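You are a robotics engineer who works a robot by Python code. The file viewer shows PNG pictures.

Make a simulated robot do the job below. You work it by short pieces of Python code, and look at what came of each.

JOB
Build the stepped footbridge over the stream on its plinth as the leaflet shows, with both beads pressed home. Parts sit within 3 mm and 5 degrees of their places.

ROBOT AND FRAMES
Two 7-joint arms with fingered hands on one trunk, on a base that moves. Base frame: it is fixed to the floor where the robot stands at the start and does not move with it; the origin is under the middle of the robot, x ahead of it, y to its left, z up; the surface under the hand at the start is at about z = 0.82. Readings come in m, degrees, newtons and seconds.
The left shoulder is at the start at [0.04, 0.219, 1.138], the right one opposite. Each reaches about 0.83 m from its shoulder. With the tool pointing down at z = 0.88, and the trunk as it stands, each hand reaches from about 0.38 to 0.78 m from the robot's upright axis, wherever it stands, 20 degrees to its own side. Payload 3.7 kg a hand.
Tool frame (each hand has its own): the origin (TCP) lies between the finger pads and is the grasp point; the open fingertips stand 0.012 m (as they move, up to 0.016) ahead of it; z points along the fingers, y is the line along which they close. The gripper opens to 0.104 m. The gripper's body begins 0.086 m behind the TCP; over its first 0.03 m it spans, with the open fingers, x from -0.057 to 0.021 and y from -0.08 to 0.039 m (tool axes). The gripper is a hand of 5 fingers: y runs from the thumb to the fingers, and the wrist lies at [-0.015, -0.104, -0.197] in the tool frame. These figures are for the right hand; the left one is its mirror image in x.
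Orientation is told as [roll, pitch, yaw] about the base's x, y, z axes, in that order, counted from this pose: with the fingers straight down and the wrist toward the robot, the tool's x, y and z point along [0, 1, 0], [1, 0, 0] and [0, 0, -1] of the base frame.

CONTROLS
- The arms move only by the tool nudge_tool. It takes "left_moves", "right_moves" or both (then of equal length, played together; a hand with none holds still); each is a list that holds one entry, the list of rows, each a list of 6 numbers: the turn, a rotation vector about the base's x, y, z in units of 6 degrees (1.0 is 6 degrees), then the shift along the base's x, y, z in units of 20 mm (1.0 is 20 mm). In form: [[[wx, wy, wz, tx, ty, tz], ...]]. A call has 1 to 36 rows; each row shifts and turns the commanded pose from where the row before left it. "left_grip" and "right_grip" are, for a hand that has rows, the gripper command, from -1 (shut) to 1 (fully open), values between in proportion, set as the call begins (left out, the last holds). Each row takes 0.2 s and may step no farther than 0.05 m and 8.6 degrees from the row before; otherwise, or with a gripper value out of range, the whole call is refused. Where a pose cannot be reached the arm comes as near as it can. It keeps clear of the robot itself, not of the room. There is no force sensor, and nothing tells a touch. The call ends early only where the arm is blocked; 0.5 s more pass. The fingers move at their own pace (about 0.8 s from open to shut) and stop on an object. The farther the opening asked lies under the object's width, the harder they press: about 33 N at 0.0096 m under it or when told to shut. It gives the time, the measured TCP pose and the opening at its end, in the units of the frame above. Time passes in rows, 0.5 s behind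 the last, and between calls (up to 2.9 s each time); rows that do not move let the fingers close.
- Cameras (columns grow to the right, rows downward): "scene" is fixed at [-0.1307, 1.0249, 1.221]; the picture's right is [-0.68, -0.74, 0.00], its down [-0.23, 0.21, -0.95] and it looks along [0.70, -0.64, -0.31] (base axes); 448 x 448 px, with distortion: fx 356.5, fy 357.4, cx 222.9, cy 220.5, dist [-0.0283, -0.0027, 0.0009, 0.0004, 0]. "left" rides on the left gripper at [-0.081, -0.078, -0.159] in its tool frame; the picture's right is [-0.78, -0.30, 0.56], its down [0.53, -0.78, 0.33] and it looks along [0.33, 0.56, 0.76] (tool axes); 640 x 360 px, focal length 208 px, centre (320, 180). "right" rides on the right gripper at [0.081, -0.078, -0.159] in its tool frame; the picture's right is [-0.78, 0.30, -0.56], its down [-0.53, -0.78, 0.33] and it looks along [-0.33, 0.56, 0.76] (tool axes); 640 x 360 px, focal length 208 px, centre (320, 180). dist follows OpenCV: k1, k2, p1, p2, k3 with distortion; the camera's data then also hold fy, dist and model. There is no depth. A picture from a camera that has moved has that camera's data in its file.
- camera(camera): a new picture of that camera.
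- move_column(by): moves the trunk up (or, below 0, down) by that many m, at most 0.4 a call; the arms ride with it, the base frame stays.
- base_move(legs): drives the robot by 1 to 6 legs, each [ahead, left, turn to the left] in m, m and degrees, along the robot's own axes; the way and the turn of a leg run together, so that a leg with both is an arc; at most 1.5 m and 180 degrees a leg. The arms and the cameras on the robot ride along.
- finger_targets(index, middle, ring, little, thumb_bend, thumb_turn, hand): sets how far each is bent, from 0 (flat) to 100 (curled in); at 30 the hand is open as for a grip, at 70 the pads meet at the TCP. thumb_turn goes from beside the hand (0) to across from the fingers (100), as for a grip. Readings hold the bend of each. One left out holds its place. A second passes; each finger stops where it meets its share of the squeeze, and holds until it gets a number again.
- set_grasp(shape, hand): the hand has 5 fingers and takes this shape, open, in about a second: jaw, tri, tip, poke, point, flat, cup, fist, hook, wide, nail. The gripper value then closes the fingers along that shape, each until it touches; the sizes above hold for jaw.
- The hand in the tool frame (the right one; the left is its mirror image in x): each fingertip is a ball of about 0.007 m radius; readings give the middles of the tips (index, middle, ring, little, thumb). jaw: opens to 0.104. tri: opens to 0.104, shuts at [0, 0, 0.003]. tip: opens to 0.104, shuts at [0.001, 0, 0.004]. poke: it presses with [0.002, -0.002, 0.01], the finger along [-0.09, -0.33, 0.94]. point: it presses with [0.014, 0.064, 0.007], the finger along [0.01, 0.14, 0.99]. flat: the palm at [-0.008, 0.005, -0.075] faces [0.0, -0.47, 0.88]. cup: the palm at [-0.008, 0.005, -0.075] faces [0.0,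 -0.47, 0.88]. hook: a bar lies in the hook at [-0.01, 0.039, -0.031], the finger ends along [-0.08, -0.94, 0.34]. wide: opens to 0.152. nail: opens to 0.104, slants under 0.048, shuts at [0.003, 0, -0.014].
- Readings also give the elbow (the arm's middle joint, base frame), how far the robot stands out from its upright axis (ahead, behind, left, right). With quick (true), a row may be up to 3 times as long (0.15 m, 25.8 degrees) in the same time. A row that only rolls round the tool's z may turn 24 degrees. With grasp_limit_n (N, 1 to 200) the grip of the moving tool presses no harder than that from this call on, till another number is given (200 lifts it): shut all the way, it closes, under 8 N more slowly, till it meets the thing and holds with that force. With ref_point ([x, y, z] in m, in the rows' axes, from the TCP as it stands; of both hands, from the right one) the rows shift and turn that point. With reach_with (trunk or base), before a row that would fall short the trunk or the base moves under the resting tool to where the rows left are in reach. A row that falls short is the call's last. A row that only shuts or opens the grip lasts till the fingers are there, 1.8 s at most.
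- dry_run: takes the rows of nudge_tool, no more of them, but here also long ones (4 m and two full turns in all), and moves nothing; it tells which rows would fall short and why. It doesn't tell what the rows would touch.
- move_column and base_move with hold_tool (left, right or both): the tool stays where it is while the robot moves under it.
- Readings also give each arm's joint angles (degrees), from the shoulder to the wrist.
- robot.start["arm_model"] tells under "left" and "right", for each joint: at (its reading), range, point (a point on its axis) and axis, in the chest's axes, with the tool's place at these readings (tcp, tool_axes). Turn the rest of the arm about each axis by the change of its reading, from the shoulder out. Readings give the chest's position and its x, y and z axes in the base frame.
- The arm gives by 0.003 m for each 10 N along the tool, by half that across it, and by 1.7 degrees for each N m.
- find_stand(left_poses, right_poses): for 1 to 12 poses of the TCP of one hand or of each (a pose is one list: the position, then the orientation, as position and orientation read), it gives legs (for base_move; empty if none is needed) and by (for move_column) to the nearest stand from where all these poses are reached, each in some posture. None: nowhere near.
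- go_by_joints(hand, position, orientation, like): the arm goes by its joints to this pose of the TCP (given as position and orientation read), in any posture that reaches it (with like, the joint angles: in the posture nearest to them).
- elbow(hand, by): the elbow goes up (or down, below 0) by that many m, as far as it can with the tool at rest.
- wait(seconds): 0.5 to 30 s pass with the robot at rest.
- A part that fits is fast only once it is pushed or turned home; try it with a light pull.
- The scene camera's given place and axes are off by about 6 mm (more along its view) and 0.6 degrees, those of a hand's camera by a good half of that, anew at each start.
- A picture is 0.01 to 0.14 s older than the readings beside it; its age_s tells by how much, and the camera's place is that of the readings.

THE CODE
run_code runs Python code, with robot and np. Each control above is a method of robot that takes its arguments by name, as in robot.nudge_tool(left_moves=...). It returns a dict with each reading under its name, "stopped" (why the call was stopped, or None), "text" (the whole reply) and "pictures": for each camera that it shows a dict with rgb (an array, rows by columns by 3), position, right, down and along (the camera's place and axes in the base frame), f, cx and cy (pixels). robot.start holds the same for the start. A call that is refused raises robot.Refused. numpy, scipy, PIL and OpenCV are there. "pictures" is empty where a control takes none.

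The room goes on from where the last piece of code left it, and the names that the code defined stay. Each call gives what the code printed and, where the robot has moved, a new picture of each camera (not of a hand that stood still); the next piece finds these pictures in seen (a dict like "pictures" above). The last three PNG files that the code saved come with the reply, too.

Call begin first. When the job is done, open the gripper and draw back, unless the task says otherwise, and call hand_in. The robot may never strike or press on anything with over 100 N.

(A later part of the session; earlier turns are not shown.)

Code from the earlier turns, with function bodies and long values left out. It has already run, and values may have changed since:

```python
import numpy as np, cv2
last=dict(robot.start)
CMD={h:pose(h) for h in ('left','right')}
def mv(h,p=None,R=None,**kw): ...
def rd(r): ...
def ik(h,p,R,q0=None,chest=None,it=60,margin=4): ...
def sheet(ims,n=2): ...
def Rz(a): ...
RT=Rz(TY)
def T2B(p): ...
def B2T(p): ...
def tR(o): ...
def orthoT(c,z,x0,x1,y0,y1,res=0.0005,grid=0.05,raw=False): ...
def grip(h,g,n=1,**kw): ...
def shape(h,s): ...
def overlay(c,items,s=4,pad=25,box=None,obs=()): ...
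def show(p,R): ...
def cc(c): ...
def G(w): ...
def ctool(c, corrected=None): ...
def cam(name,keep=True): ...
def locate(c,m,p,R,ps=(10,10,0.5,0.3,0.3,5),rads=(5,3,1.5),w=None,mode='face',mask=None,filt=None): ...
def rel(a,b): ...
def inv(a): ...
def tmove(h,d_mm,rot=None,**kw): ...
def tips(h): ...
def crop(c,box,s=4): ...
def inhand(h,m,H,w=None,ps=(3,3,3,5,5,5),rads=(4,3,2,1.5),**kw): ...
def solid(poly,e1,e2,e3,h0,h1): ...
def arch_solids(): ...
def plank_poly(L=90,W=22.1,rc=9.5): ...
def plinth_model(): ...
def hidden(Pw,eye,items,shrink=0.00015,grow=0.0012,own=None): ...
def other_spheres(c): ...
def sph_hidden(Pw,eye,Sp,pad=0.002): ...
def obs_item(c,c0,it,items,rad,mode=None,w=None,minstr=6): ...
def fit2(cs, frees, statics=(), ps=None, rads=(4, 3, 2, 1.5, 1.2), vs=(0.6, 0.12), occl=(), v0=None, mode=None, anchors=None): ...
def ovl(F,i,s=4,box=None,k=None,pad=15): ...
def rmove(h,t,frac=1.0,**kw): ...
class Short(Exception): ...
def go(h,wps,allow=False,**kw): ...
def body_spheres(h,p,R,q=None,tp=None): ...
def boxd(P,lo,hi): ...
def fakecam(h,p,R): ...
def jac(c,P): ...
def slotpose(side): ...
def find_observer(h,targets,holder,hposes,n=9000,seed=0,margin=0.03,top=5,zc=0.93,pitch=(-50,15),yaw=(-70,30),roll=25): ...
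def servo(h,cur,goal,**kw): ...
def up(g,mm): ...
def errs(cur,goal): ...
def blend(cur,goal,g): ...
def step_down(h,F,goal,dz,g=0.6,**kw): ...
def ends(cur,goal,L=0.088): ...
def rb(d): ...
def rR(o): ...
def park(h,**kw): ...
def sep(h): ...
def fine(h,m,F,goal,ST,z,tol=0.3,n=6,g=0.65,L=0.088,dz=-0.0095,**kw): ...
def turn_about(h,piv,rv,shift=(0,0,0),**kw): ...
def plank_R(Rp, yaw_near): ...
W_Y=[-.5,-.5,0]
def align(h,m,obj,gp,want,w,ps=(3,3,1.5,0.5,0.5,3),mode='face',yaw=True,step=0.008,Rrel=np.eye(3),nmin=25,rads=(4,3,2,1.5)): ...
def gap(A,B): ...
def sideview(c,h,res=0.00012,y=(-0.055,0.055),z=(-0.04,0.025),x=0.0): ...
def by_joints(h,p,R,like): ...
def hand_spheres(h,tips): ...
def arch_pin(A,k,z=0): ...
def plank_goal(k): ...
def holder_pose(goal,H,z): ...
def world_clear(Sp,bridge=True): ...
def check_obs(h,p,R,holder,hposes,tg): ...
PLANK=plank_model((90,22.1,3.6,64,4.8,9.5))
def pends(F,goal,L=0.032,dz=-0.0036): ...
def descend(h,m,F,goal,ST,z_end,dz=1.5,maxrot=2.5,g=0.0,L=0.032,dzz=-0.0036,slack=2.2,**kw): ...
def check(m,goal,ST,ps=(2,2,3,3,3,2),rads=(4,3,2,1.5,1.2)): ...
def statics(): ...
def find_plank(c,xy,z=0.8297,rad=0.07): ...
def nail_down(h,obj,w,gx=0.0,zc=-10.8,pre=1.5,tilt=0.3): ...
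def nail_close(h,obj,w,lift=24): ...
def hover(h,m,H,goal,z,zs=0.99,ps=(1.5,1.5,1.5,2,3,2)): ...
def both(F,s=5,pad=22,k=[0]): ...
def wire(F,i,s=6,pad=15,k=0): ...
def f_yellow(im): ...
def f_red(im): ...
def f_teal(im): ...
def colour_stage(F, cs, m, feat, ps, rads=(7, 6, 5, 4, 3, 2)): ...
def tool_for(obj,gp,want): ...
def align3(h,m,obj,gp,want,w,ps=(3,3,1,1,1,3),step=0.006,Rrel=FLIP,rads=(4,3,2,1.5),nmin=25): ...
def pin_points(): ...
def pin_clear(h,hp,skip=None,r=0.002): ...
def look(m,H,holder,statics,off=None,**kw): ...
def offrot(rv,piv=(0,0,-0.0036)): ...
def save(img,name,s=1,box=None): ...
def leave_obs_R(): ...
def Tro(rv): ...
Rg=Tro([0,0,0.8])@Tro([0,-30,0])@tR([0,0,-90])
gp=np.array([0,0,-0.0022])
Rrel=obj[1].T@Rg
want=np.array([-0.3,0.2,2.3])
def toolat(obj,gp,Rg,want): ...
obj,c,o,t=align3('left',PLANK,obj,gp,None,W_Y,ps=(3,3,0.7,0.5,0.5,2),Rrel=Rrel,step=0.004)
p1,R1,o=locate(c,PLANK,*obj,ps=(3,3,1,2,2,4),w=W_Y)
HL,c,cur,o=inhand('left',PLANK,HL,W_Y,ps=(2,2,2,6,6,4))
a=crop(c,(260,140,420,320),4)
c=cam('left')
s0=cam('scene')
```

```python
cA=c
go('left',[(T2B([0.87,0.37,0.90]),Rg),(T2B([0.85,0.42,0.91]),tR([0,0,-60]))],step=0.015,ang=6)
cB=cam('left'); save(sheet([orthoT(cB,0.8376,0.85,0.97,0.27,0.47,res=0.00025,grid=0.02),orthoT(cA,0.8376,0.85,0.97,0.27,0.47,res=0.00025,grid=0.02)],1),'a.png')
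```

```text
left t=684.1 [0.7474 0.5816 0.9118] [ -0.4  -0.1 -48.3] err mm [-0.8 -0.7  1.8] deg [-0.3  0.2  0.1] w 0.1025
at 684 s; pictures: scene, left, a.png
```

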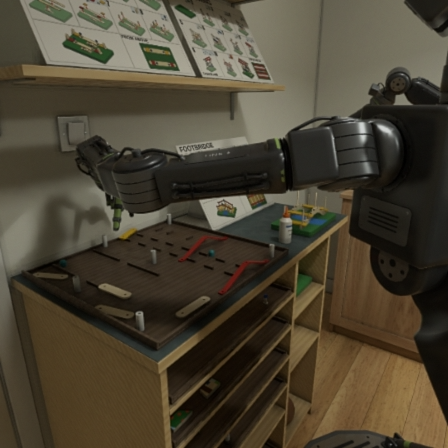

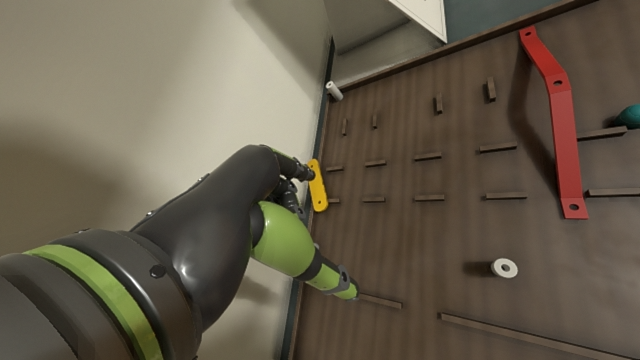

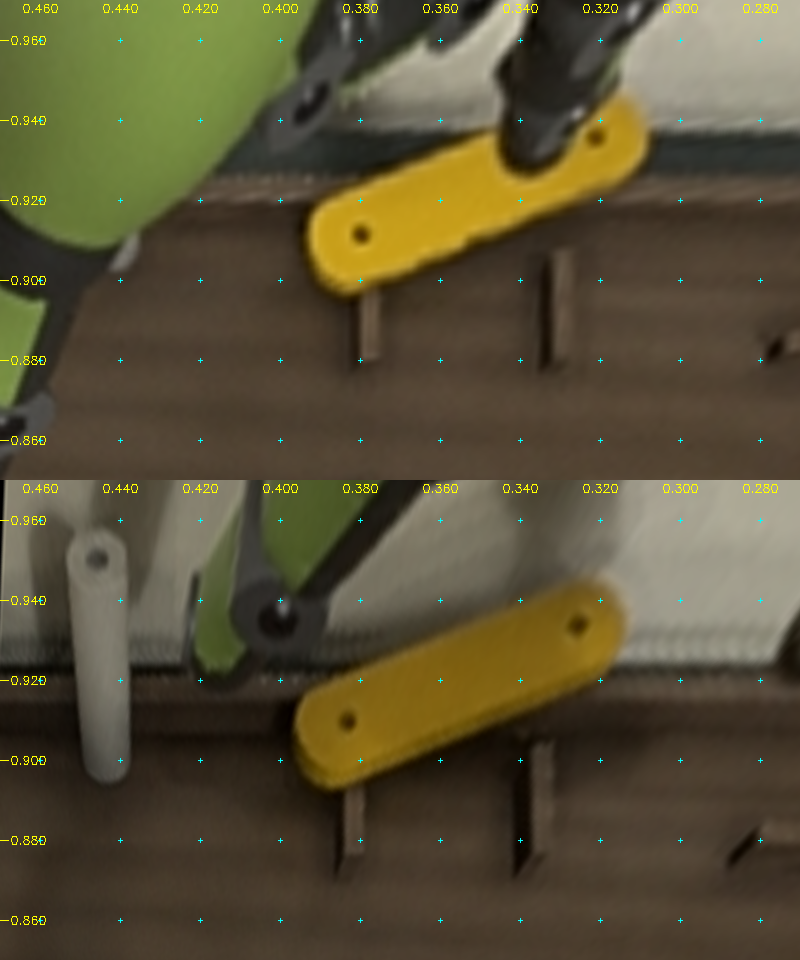

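```python
p0=T2B([0.920,0.352,0.8405]); R0_=RT@Rz(110)
for cX in (cA,cB):
    p1,R1,o=locate(cX,PLANK,p0,R0_,ps=(6,6,3,8,8,6),rads=(6,4,3,2,1.5),w=W_Y); print(show(p1,R1),o['e'],o['n'])
F=fit2([cA,cB],[(PLANK,p1,R1)],ps=[(4,4,4,8,8,4)],rads=(3,2,1.5,1.2),vs=(0.7,0.15)); print(show(*F['items'][0][1:]),F['e'],F['n'],F['sd'][:6])
save(sheet([wire(F,0,s=8,pad=20),wire(F,1,s=8,pad=20)]),'a.png')
# rim and wall lines: side profile from both views
for z in (0.8215,0.837,0.840): 
    ims=[orthoT(cX,z,0.90,0.97,0.21,0.31,res=0.00025,grid=0.01) for cX in (cA,cB)]
    globals()['im%d'%int(z*1e4)]=np.hstack(ims)
save(np.vstack([im8215,im8370 if 'im8370' in globals() else im8369,im8400 if 'im8400' in globals() else im8399]),'b.png')
```

```text
(array([915.3, 352.7, 842. ]), array([ -7. ,   4.3, 108.1])) 0.13029912240986008 65
(array([920.6, 351.6, 840.8]), array([ -6.6,  -1.5, 113.6])) 0.15102230447928153 68
(array([924.5, 351.8, 836. ]), array([ -1. ,  -0.6, 113. ])) 0.15155010882284425 [[94], [91]] [1.4958 0.7591 1.3817 0.4408 0.8454 0.5084]
at 684 s; pictures: a.png, b.png
```

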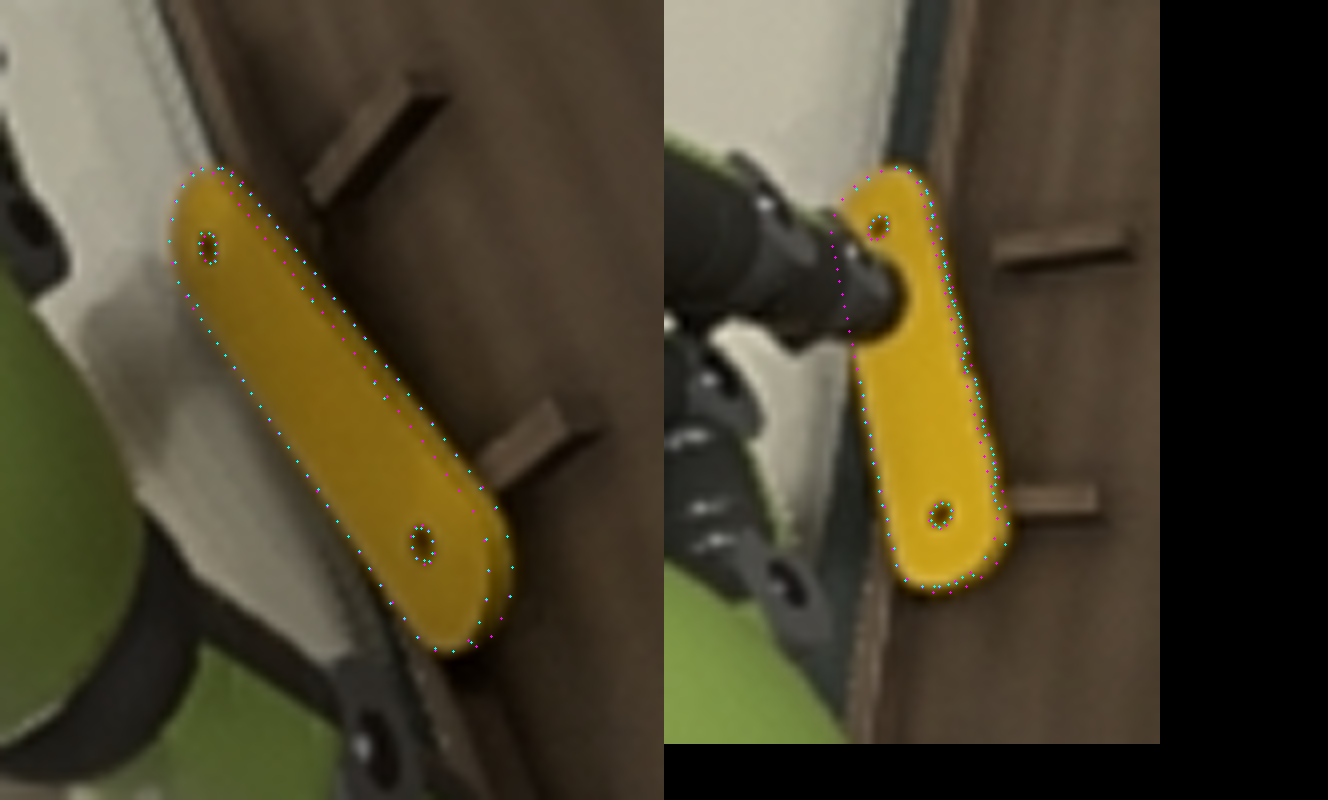

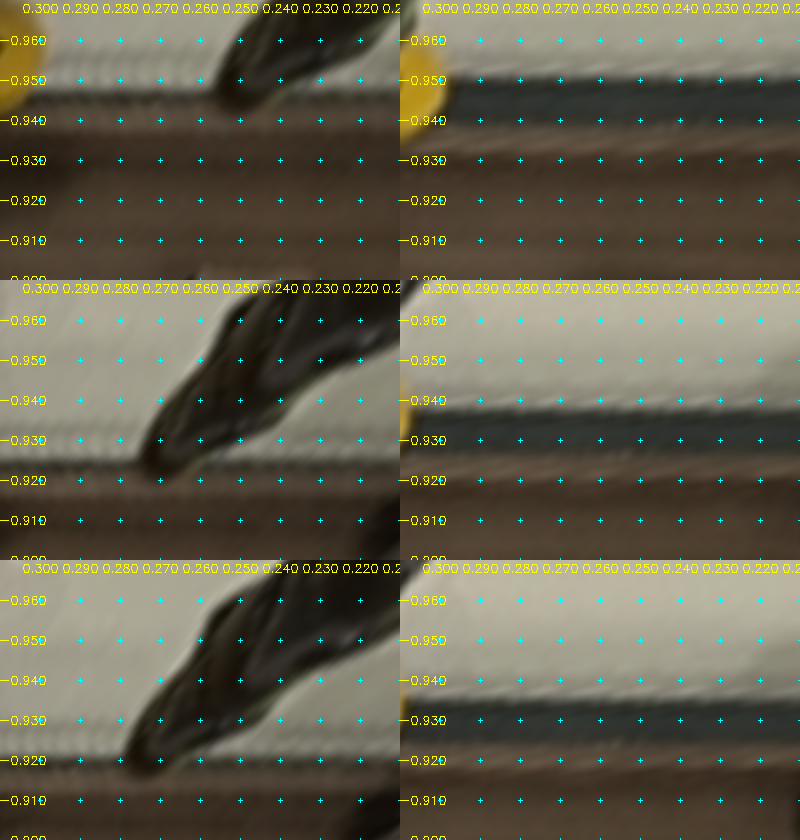

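```python
obj=(T2B([0.9228,0.352,0.8376]),RT@Rz(113))
go('left',[(T2B([0.82,0.37,0.92]),tR([0,-10,-10]))],step=0.02,ang=7)
shape('left','tri'); r=grip('left',G(0.02),n=3,grasp_limit_n=200)
print({k:v for k,v in r.items() if 'left' in k and ('bend' in k or 'finger' in k)}); print([k for k in r])
r=rd(robot.finger_targets(hand='left',thumb_bend=10,thumb_turn=10)); print(np.round(np.array(last['left_fingertips'])*1000,1))
```

```text
left t=686.0 [0.7274 0.5279 0.9216] [  0.3 -10.1   1.5] err mm [-1.5  0.6  1.6] deg [ 0.3 -0.1 -0. ] w 0.1025
{'left_bend': [62.0, 63.0, 95.0, 96.0, 62.0, 100.0], 'left_fingertips': [[-0.009, 0.0167, 0.0039], [0.009, 0.0165, 0.0041], [0.0253, -0.0071, -0.055], [0.036, -0.0082, -0.0622], [0.0001, -0.018, 0.0034]]}
['stopped', 'text', 'time', 'left_position', 'left_orientation', 'left_gripper_width', 'left_shape', 'left_bend', 'left_fingertips', 'left_joint angles', 'left_elbow', 'right_position', 'right_orientation', 'right_gripper_width', 'right_shape', 'right_bend', 'right_fingertips', 'right_joint angles', 'right_elbow', "left joints allow a turn about the tool's z of", 'trunk travel left (down, up)', 'robot x, y, heading', 'stands out', 'chest position', 'chest axes', 'pictures', 'extra']
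[[ -9.   16.7   3.9]
 [  9.   16.5   4.1]
 [ 25.3  -7.1 -55. ]
 [ 36.   -8.2 -62.2]
 [-54.2 -69.3 -15. ]]
at 690 s; pictures: scene, left
```

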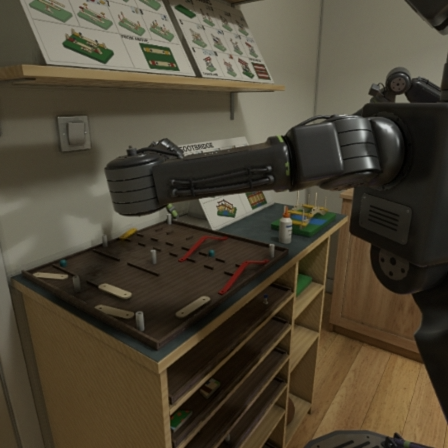

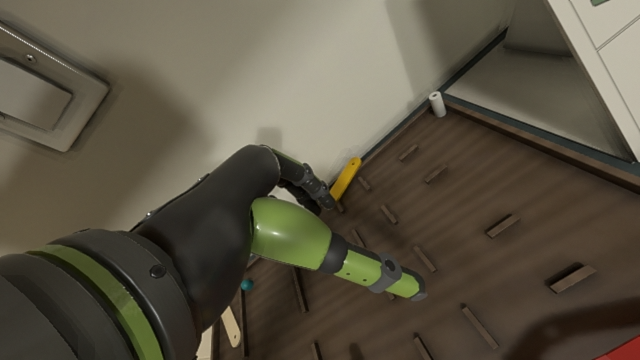

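```python
r=rd(robot.finger_targets(hand='left',index=35,middle=35,thumb_bend=45,thumb_turn=0)); tp=np.array(last['left_fingertips']); print(np.round(tp*1000,1))
fm=(tp[0]+tp[1])/2; d=tp[1]-tp[0]; print('finger line',np.degrees(np.arctan2(d[1],d[0])),np.degrees(np.arctan2(d[2],d[0])))
Rg=tR([0,-6,18])
gp=np.array([0.003,0,0]); tgt=obj[0]+obj[1]@gp
print('tips rel height',np.round(((tp-fm)@Rg.T)[:,2]*1000,1))
pT=tgt+[0,0,0.007+0.02]-Rg@fm
q,e=ik('left',pT,Rg); print(np.round(q),e,show(pT,Rg))
go('left',[(pT+T2B([-0.02,0,0.02]),Rg),(pT,Rg)],step=0.012)
c=cam('left'); p1,R1,o=locate(c,PLANK,*obj,ps=(4,4,0.5,0.5,0.5,4),w=W_Y); print(show(p1,R1),o['e'],o['n'])
save(overlay(cc(c),[(PLANK,p1,R1)],6,obs=[o],pad=40),'a.png'); pt,Rt=ctool(c); print('tips in plank frame',np.round(((tp[:2]@Rt.T+pt)-p1)@R1*1000,1))
```

```text
[[ -6.3  53.2   3.9]
 [ 10.8  53.5   3.7]
 [ 25.3  -7.1 -55. ]
 [ 36.   -8.2 -62.2]
 [-93.  -25.3 -45. ]]
finger line 1.0050860052541868 -0.6700955222245325
tips rel height [-0.1  0.1 52.2 59.2 40.3]
[ 66.  48. -67.  71.  32. -76.  76.] 0.00019080248881763828 (array([871.5, 336.1, 862.8]), array([174.,   0., 108.]))
left t=693.5 [0.7852 0.5049 0.8638] [ 0.1 -5.8 29.6] err mm [-0.9  0.4  1. ] deg [-0.   0.2  0. ] w 0.1253
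(array([924.1, 348.4, 837.6]), array([ -0.1,   0.1, 118.8])) 0.24426215949392707 16
tips in plank frame [[-1.   1.5 28.6]
 [15.7 -2.  28.8]]
at 694 s; pictures: scene, left, a.png
```

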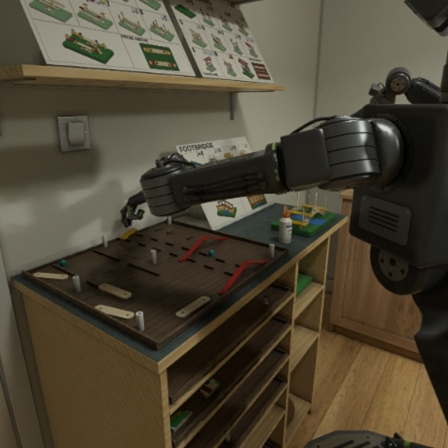

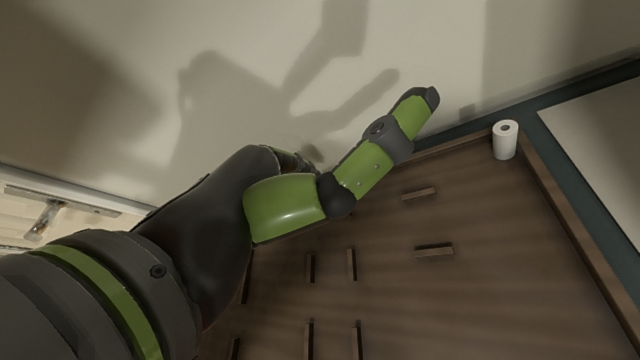

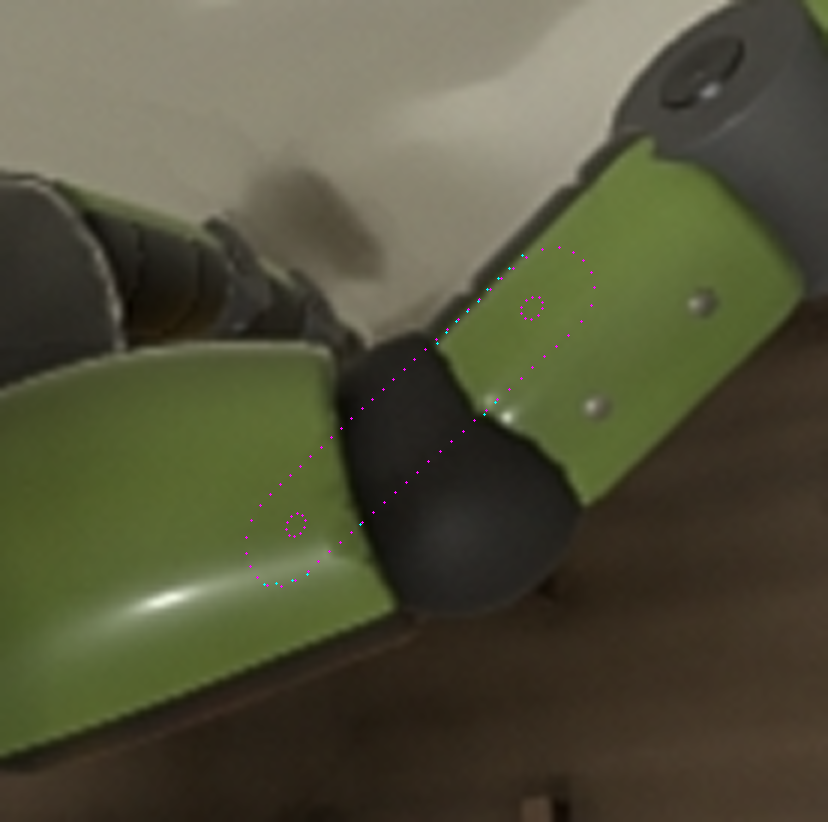

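```python
Rg=tR([0,0,18]); mv('left',tgt+[0,0,0.007+0.024]-Rg@fm,Rg,step=0.01)
r=rd(robot.finger_targets(hand='left',thumb_bend=5,thumb_turn=100)); tp=np.array(last['left_fingertips']); print(np.round(tp*1000,1))
c=cam('left'); p1,R1,o=locate(c,PLANK,*obj,ps=(4,4,0.5,0.5,0.5,4),w=W_Y); print(show(p1,R1),o['e'],o['n'])
save(overlay(cc(c),[(PLANK,p1,R1)],6,obs=[o],pad=40),'a.png'); pt,Rt=ctool(c); print('tips in plank frame',np.round(((tp[:2]@Rt.T+pt)-p1)@R1*1000,1))
```

```text
left t=694.2 [0.7844 0.5037 0.8731] [-0.   0.1 29.7] err mm [-1.8 -0.8  0.7] deg [-0.   0.1  0.1] w 0.1253
[[ -6.3  53.2   3.9]
 [ 10.8  53.5   3.7]
 [ 25.3  -7.1 -55. ]
 [ 35.9  -8.2 -61.5]
 [-69.2 -67.3 -23.8]]
(array([925. , 350.8, 837.6]), array([ -0.1,  -0. , 112.8])) 0.17140191184599063 43
tips in plank frame [[-3.3  3.6 32.2]
 [13.7  1.9 32.4]]
at 695 s; pictures: scene, left, a.png
```

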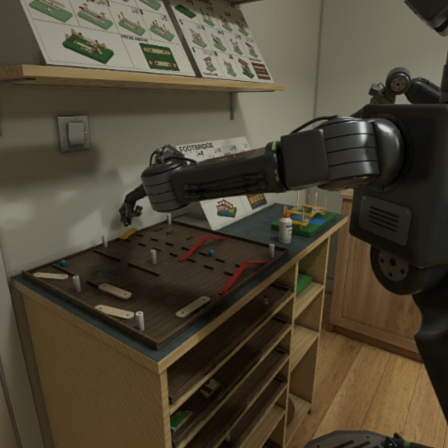

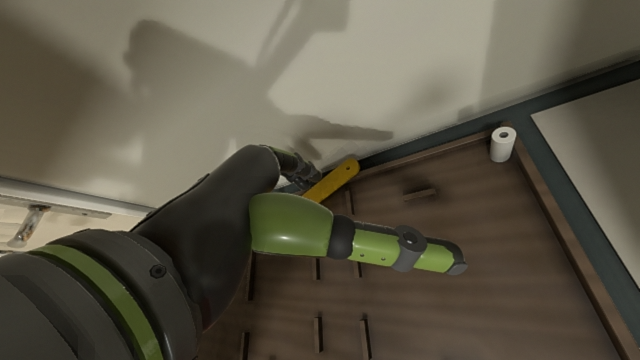

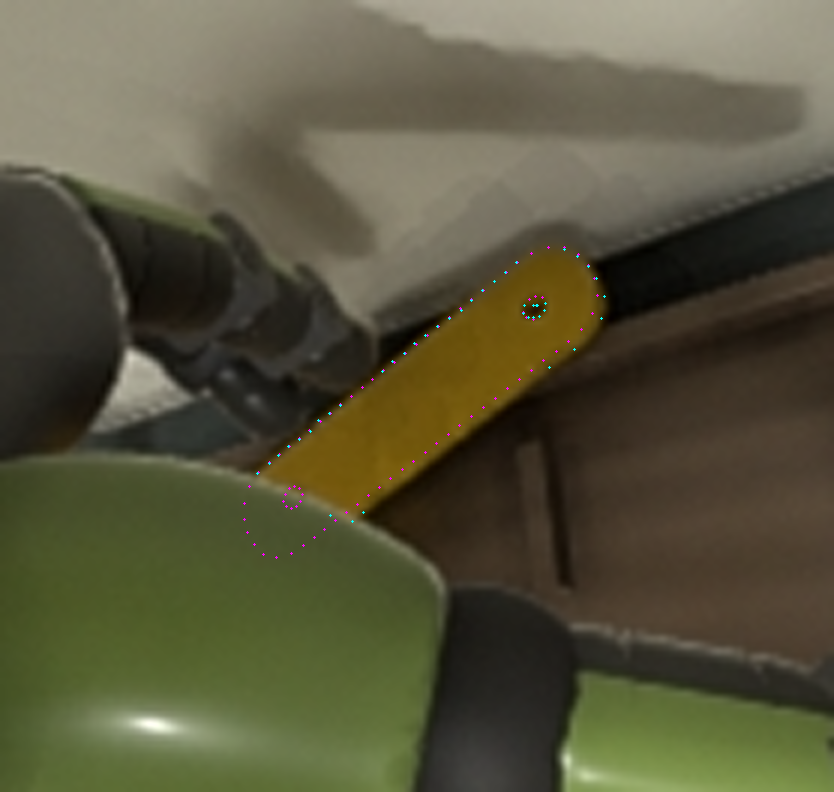

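```python
obj=(p1,R1)
def tipsin(obj,ps=(3,3,0.5,0.5,0.5,3)):
    c=cam('left'); p1,R1,o=locate(c,PLANK,*obj,ps=ps,w=W_Y); pt,Rt=ctool(c); tp=np.array(last['left_fingertips']); t=((tp[:2]@Rt.T+pt)-p1)@R1*1000
    print(show(p1,R1),'e %.2f n %d'%(o['e'],o['n']),'tips',np.round(t,1).tolist(),'cmd-read z %.1f'%((CMD['left'][0][2]-pt[2])*1000)); return (p1,R1),c,o,t
mv('left',CMD['left'][0]+T2B([0.001,0,-0.022]),step=0.008,quiet=True); obj,c,o,t=tipsin(obj)
mv('left',CMD['left'][0]+[0,0,-(t[:,2].mean()-5.3)*1e-3],step=0.002,quiet=True); obj,c,o,t=tipsin(obj)
mv('left',CMD['left'][0]+T2B([-0.012,0,0]),step=0.003,quiet=True)
obj2,c,o,t=tipsin((obj[0]+T2B([-0.011,0,0]),obj[1]),ps=(5,5,0.5,0.5,0.5,5))
save(overlay(cc(c),[(PLANK,*obj2)],6,obs=[o],pad=40),'a.png')
```

```text
(array([923.6, 349.4, 837.4]), array([ -0.3,   0.3, 112.3])) e 0.33 n 61 tips [[-3.1, 1.4, 9.8], [14.0, -0.2, 10.0]] cmd-read z -0.6
(array([922.2, 349.5, 837.4]), array([ -0.7,   0.4, 112.3])) e 0.28 n 61 tips [[-3.9, -0.2, 8.1], [13.2, -1.8, 8.4]] cmd-read z -3.4
(array([918.2, 349.9, 837.5]), array([ -0.9,   0.4, 112.2])) e 0.15 n 51 tips [[-1.0, 5.5, 9.2], [15.1, 4.6, 8.4]] cmd-read z -4.5
at 699 s; pictures: scene, left, a.png
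```

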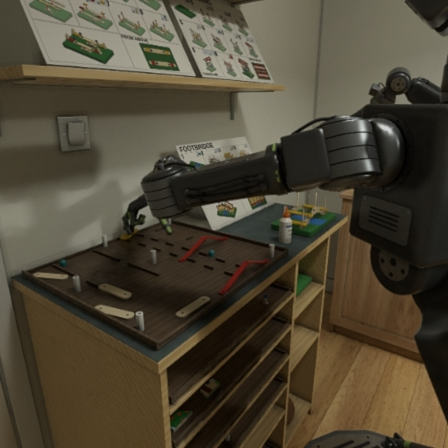

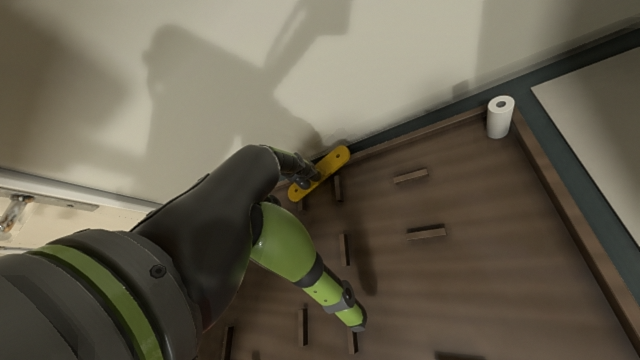

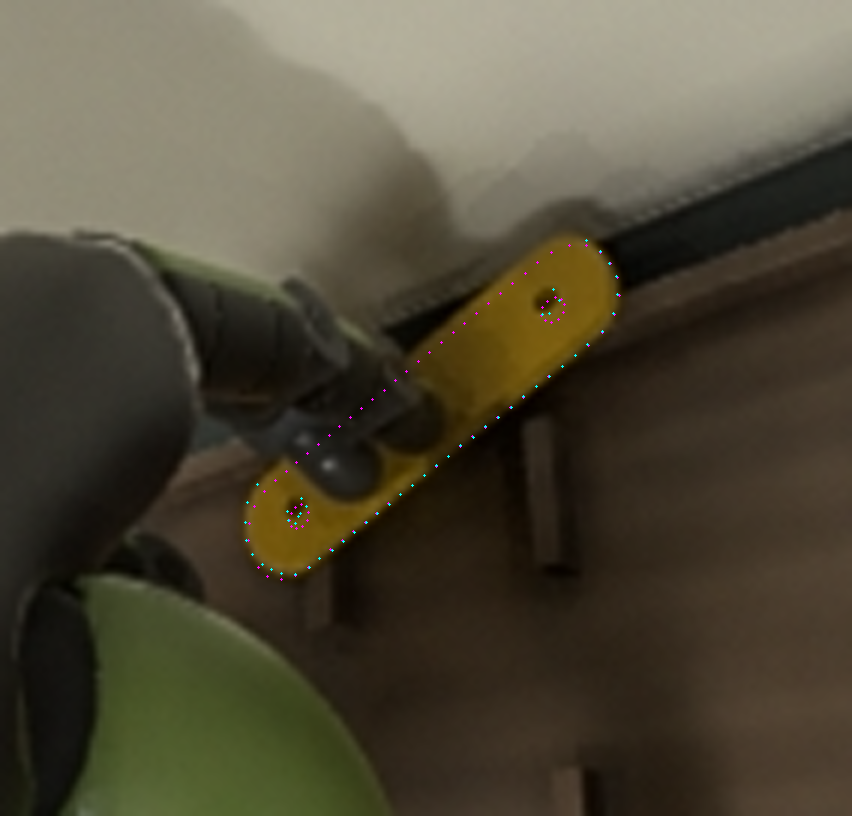

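```python
mv('left',CMD['left'][0]+T2B([0,0,0.022]),step=0.008,quiet=True)
obj,c,o,t=tipsin(obj,ps=(4,4,0.5,0.5,0.5,4)); a=overlay(cc(c),[(PLANK,*obj)],6,obs=[o],pad=30)
mv('left',CMD['left'][0]+T2B([-0.05,0,0.025]),step=0.015,quiet=True)
r=rd(robot.finger_targets(hand='left',index=12,middle=12,thumb_bend=85,thumb_turn=30)); r=rd(robot.wait(seconds=1)); tp=np.array(last['left_fingertips']); print(np.round(tp*1000,1),r['left_bend'])
c=cam('left'); save(sheet([a,cv2.resize(c['rgb'],None,fx=1.5,fy=1.5)],2),'a.png')
```

```text
(array([916.4, 350.9, 837.5]), array([ -1. ,   0.3, 112.5])) e 0.27 n 59 tips [[-1.4, 5.5, 28.8], [16.8, 4.8, 29.1]] cmd-read z -2.4
[[ -9.4  80.9  -8.5]
 [ 11.2  88.6  -4.8]
 [ 25.3  -7.1 -55. ]
 [ 35.9  -8.2 -61.5]
 [-28.4  17.1 -12.9]] [13.0, 12.0, 95.0, 96.0, 85.0, 86.0]
at 703 s; pictures: scene, left, a.png
```

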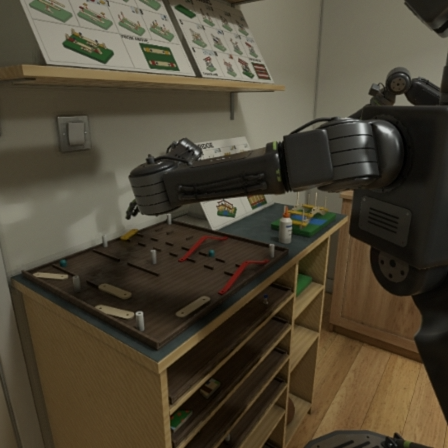

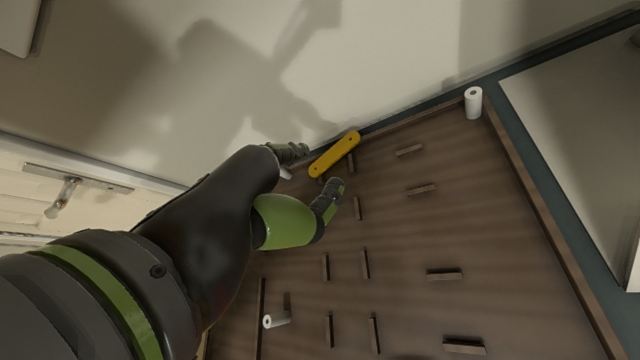

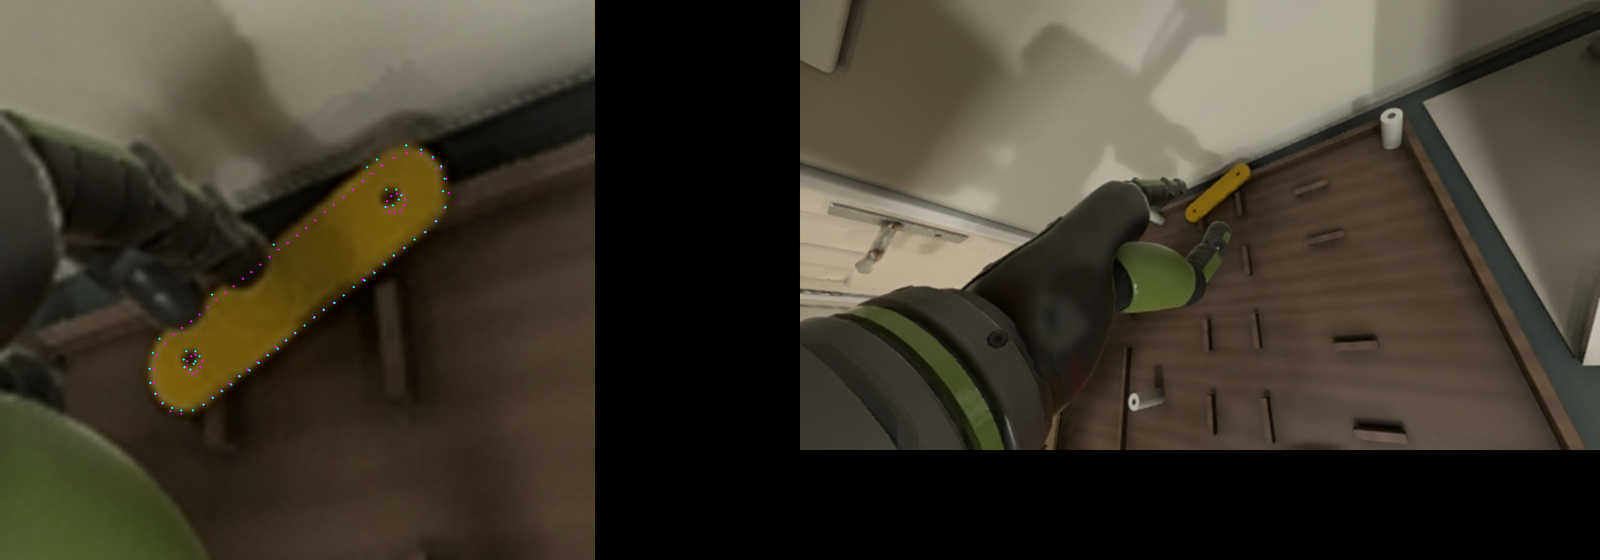

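```python
r=rd(robot.finger_targets(hand='left',index=14,middle=19,thumb_bend=60,thumb_turn=0)); r=rd(robot.wait(seconds=1.5)); tp=np.array(last['left_fingertips']); print(np.round(tp*1000,1),r['left_bend'])
c=cam('left'); save(c['rgb'],'a.png',2)
p1,R1,o=locate(c,PLANK,T2B([0.921,0.351,0.8376]),RT@Rz(112.5),ps=(4,4,0.5,0.5,0.5,4),w=W_Y,mode='sil'); print(show(p1,R1),o['e'],o['n'])
```

```text
[[ -8.8  78.1  -6.9]
 [ 11.1  77.9  -0.9]
 [ 25.3  -7.1 -55. ]
 [ 35.9  -8.2 -61.5]
 [-90.9  -5.1 -47.1]] [15.0, 19.0, 95.0, 96.0, 61.0, 21.0]
(array([919.6, 351.6, 837.5]), array([ -0.4,   0.1, 112.9])) 0.15426102298766461 86
at 706 s; pictures: scene, left, a.png
```

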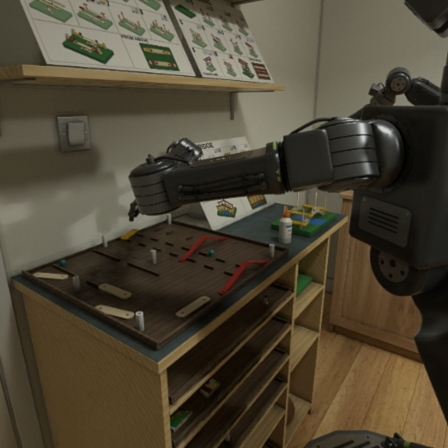

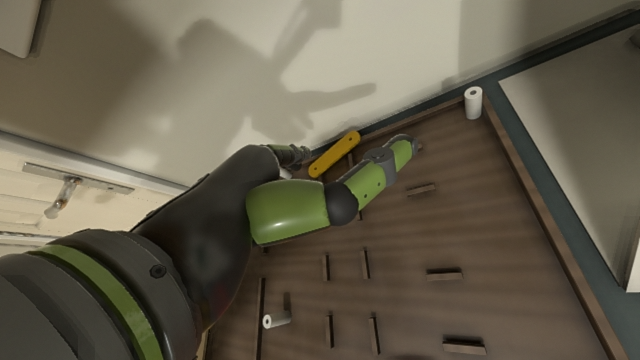

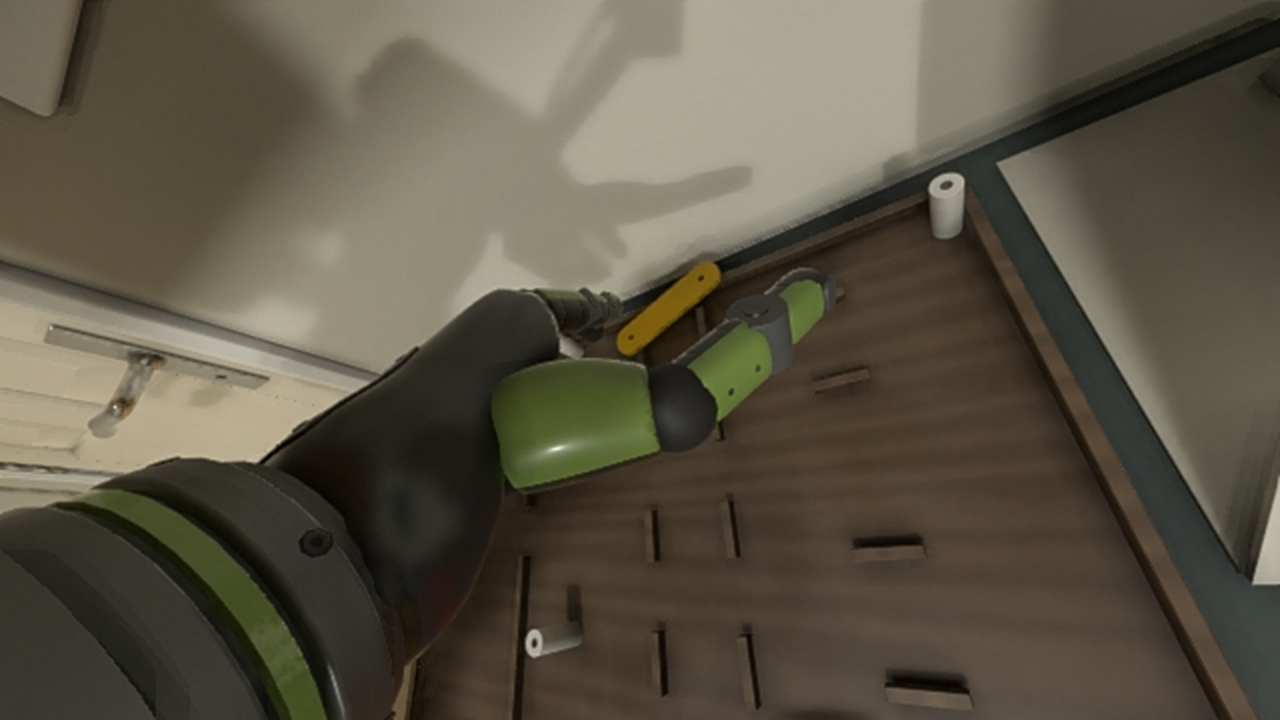

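```python
obj=(p1,R1)
def tipsin(obj,ps=(3,3,0.5,0.5,0.5,3),rads=(5,3,2,1.5)):
    c=cam('left'); p1,R1,o=locate(c,PLANK,*obj,ps=ps,w=W_Y,mode='sil',rads=rads); pt,Rt=ctool(c); tp=np.array(last['left_fingertips']); t=((tp[:2]@Rt.T+pt)-p1)@R1*1000
    print(show(p1,R1),'e %.2f n %d'%(o['e'],o['n']),'tips',np.round(t,1).tolist(),'cmd-read z %.1f'%((CMD['left'][0][2]-pt[2])*1000),np.round(tp[1]*1000,1)); return (p1,R1),c,o,t
Rg=tR([0,-17,5]); fm=tp[1]; tgt=obj[0]+obj[1]@[0,-0.002,0]
print(np.round(((tp-fm)@Rg.T)[:,2]*1000,1),np.round(ik('left',tgt+[0,0,0.007]-Rg@fm,Rg)[0]))
go('left',[(tgt+T2B([-0.01,0,0.04])-Rg@fm,Rg),(tgt+[0,0,0.015]-Rg@fm,Rg)],step=0.01,ang=5)
obj,c,o,t=tipsin(obj)
d=obj[1]@(np.array([0,-2,4.0])-t[1])*1e-3; mv('left',CMD['left'][0]+d,step=0.003,quiet=True); obj,c,o,t=tipsin(obj)
mv('left',CMD['left'][0]+T2B([-0.010,0,0]),step=0.003,quiet=True)
obj2,c,o,t=tipsin((obj[0]+T2B([-0.005,0,0]),obj[1]),ps=(6,6,0.5,0.5,0.5,6),rads=(8,6,4,3,2,1.5))
save(overlay(cc(c),[(PLANK,*obj2)],6,obs=[o],pad=40),'a.png')
```

```text
[ 5.8  0.  26.9 32.8 19.9] [ 58.  56. -73.  86.  18. -65.  85.]
left t=708.0 [0.762  0.4982 0.8307] [  0.  -17.2  16.5] err mm [-1.8 -0.4  1.8] deg [ 0.1 -0.2 -0.1] w 0.1131
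(array([917.2, 351.6, 837.4]), array([ -0.4,   0.2, 113.4])) e 0.07 n 17 tips [[-18.7, 4.4, 21.9], [-0.3, -3.4, 16.1]] cmd-read z -0.9 [11.1 77.9 -0.9]
(array([918.9, 351.1, 837.5]), array([ -0.5,   0.2, 114.5])) e 0.14 n 23 tips [[-19.5, 7.4, 12.9], [-1.0, -1.7, 6.9]] cmd-read z -2.9 [10.5 79.1 -1.1]
(array([915.4, 351.3, 837.6]), array([ -0.6,   0.2, 113.5])) e 0.12 n 25 tips [[-17.1, 12.6, 12.0], [0.9, 3.6, 5.9]] cmd-read z -2.0 [ 9.9 79.5 -0.8]
at 711 s; pictures: scene, left, a.png
```

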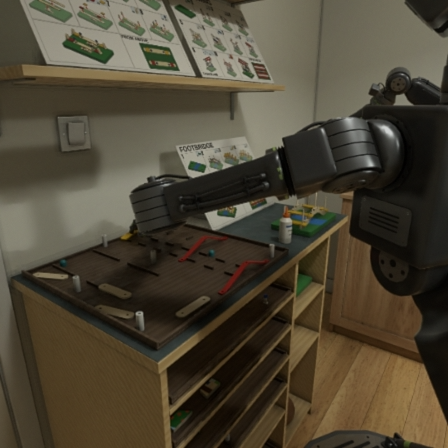

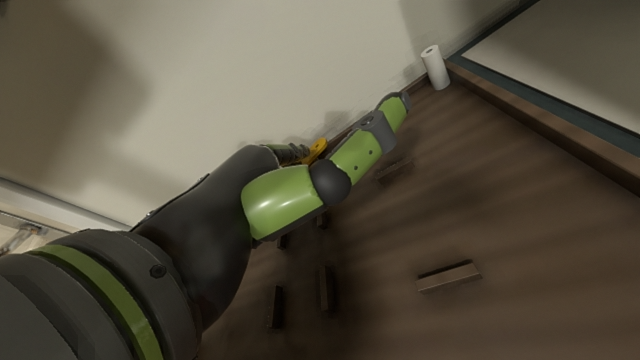

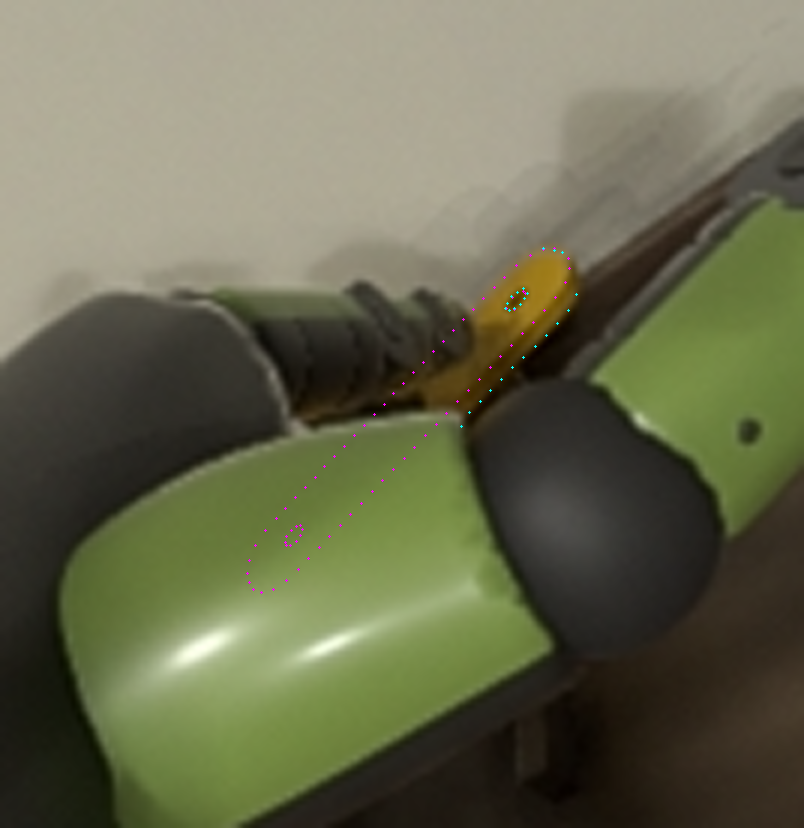

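```python
c1=c; mv('left',CMD['left'][0]+T2B([-0.005,0,-0.0005]),step=0.002,quiet=True)
obj3,c,o,t=tipsin((obj2[0]+T2B([-0.0025,0,0]),obj2[1]),ps=(6,6,0.5,0.5,0.5,3),rads=(5,4,3,2,1.5))
save(sheet([crop(c1,(290,125,350,175),12),crop(c,(290,125,350,175),12)]),'a.png'); print(show(*ctool(c1)),show(*ctool(c)))
```

```text
(array([911.7, 349.6, 837.6]), array([ -0.6,   0.2, 112.8])) e 0.14 n 28 tips [[-16.3, 12.5, 13.7], [0.6, 3.7, 5.0]] cmd-read z -4.0 [ 8.8 79.1  1.7]
(array([837.2, 334.4, 818.8]), array([162.6,  -0.1,  94.9])) (array([833.1, 333.4, 820.3]), array([162.4,  -0. ,  94.9]))
at 712 s; pictures: scene, left, a.png
```

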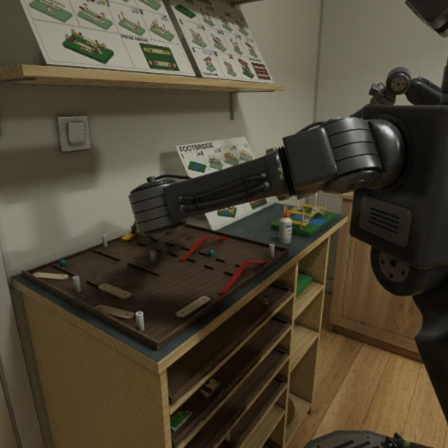

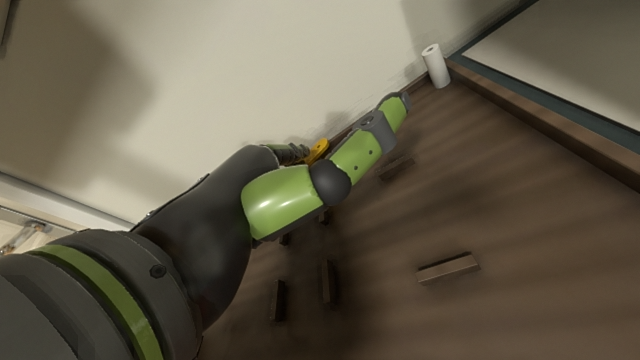

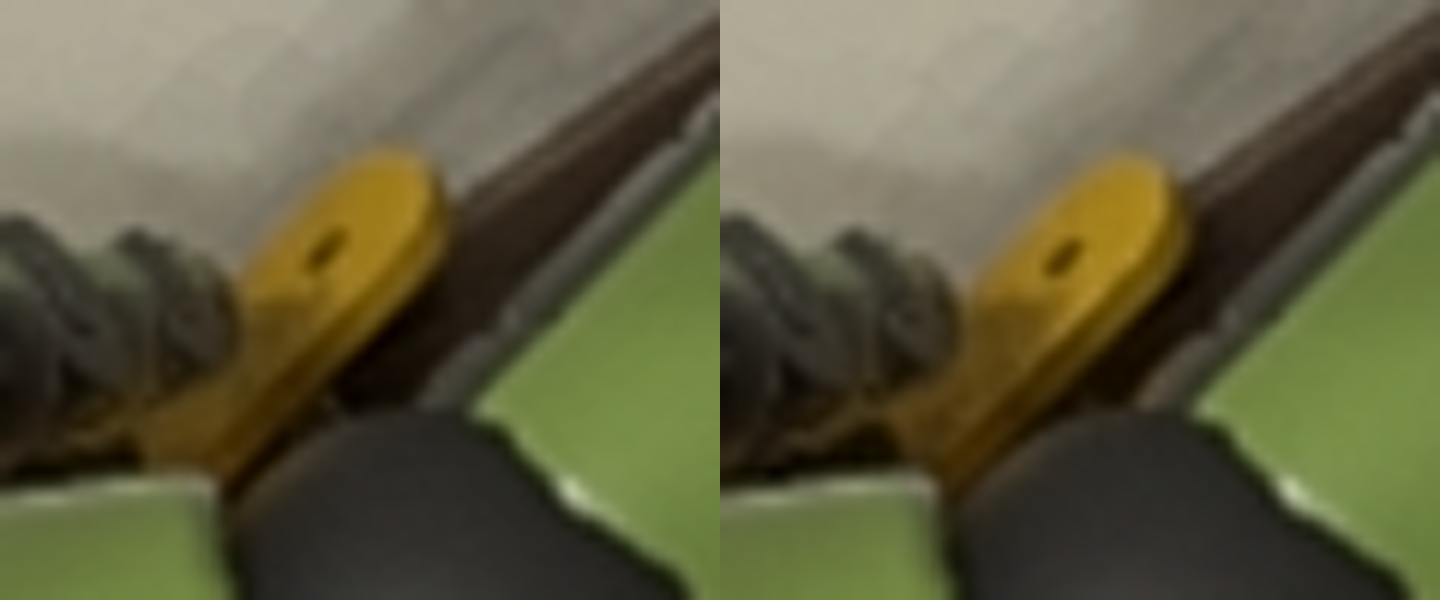

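```python
obj=obj3
for k in range(5):
    d=min(0.007,B2T(obj[0])[0]-0.8925)
    if d<0.001: break
    mv('left',CMD['left'][0]+T2B([-d,0,0]),step=0.002,quiet=True)
    obj,c,o,t=tipsin((obj[0]+T2B([-d*0.8,0,0]),obj[1]),ps=(5,3,0.5,0.5,0.5,3),rads=(5,4,3,2,1.5))
    if t[1,1]>8: break
a=overlay(cc(c),[(PLANK,*obj)],6,obs=[o],pad=30)
mv('left',CMD['left'][0]+[0,0,0.02],step=0.005,quiet=True); mv('left',CMD['left'][0]+T2B([-0.02,0,0.03]),tR([0,0,10]),step=0.01,quiet=True)
obj,c,o,t=tipsin(obj,ps=(6,6,0.5,0.5,0.5,6),rads=(8,6,4,3,2,1.5)); save(sheet([a,overlay(cc(c),[(PLANK,*obj)],6,obs=[o],pad=30)]),'a.png')
```

```text
(array([905.1, 350.5, 837.6]), array([ -0.6,   0.2, 113.3])) e 0.13 n 7 tips [[-15.0, 12.9, 10.1], [6.4, 5.0, 0.9]] cmd-read z -1.1 [12.7 76.7  1.7]
(array([893.2, 351.1, 837.5]), array([ -0.6,   0.1, 112.2])) e 0.23 n 6 tips [[-18.3, 8.4, 10.8], [1.6, 0.4, 4.2]] cmd-read z -1.8 [11.4 78.4 -0.7]
(array([898.4, 353.4, 837.5]), array([ -0.6,   0.1, 101.3])) e 0.24 n 19 tips [[-10.0, 23.3, 37.8], [11.4, 23.0, 31.1]] cmd-read z -1.6 [11.4 78.4 -0.7]
at 718 s; pictures: scene, left, a.png
```

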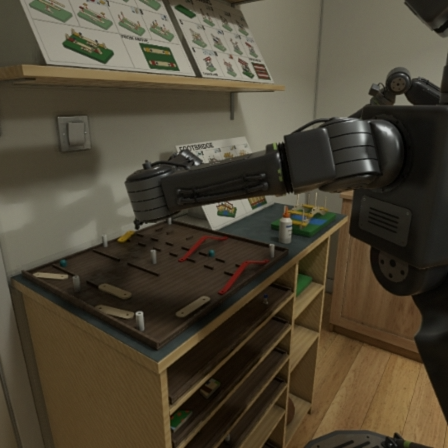

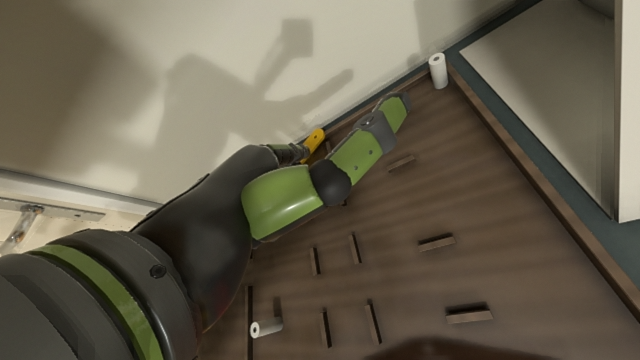

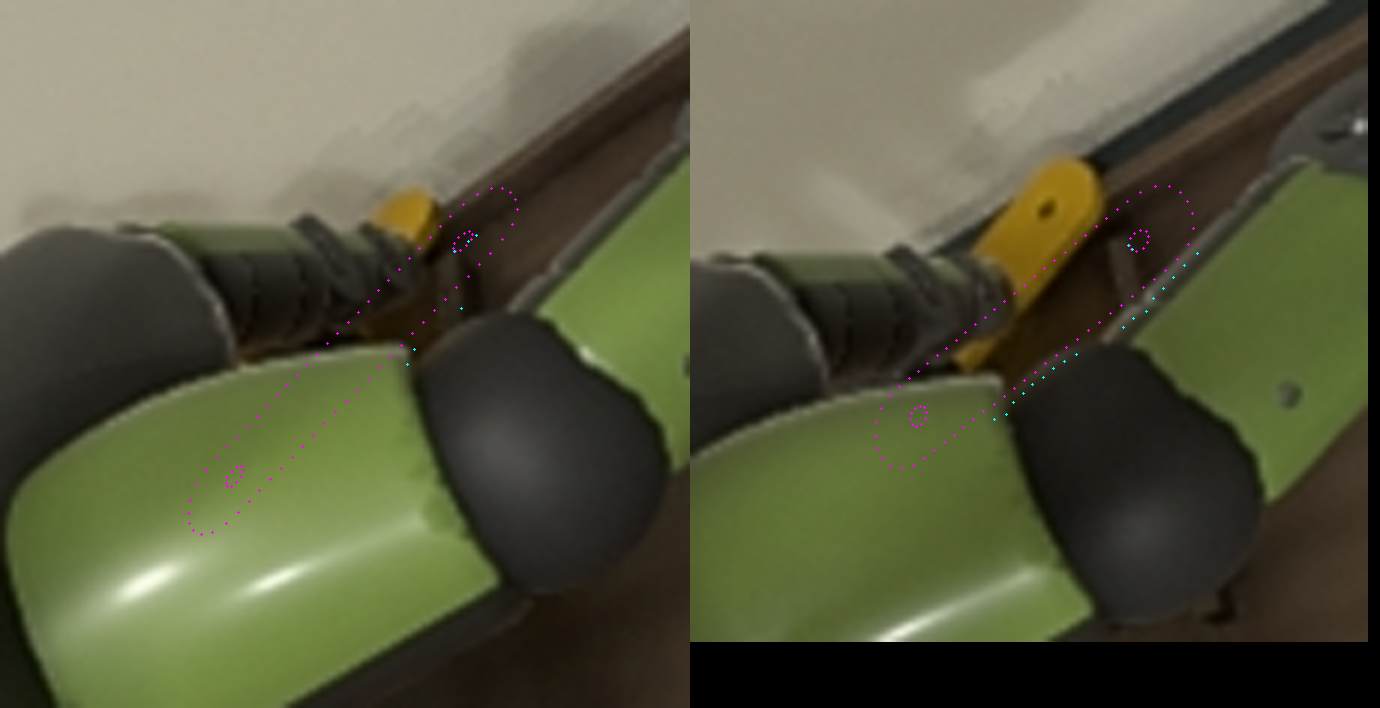

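```python
go('left',[(T2B([0.80,0.39,0.90]),tR([0,0,0]))],step=0.015)
shape('left','tri'); grip('left',G(0.03),n=2)
go('left',[(T2B([0.875,0.41,0.885]),tR([0,-5,0]))],step=0.015)
cA=cam('left')
go('left',[(T2B([0.84,0.41,0.885]),tR([0,0,-45]))],step=0.015)
cB=cam('left'); save(sheet([orthoT(cX,0.8376,0.85,0.97,0.27,0.47,res=0.00025,grid=0.02) for cX in (cA,cB)],1),'a.png')
```

```text
left t=719.8 [0.7037 0.543  0.9023] [-0.1 -0.2 11.5] err mm [-1.5  0.1  2.3] deg [-0.1 -0.2 -0.1] w 0.1135
left t=724.4 [0.7735 0.5775 0.8866] [ 0.  -4.8 11.5] err mm [-1.2 -0.1  1.6] deg [-0.   0.2 -0.1] w 0.0305
left t=726.8 [0.7413 0.5704 0.886 ] [  0.1  -0.1 -33.5] err mm [ 0.9 -0.1  1. ] deg [ 0.  -0.1 -0.1] w 0.0305
at 727 s; pictures: scene, left, a.png
```

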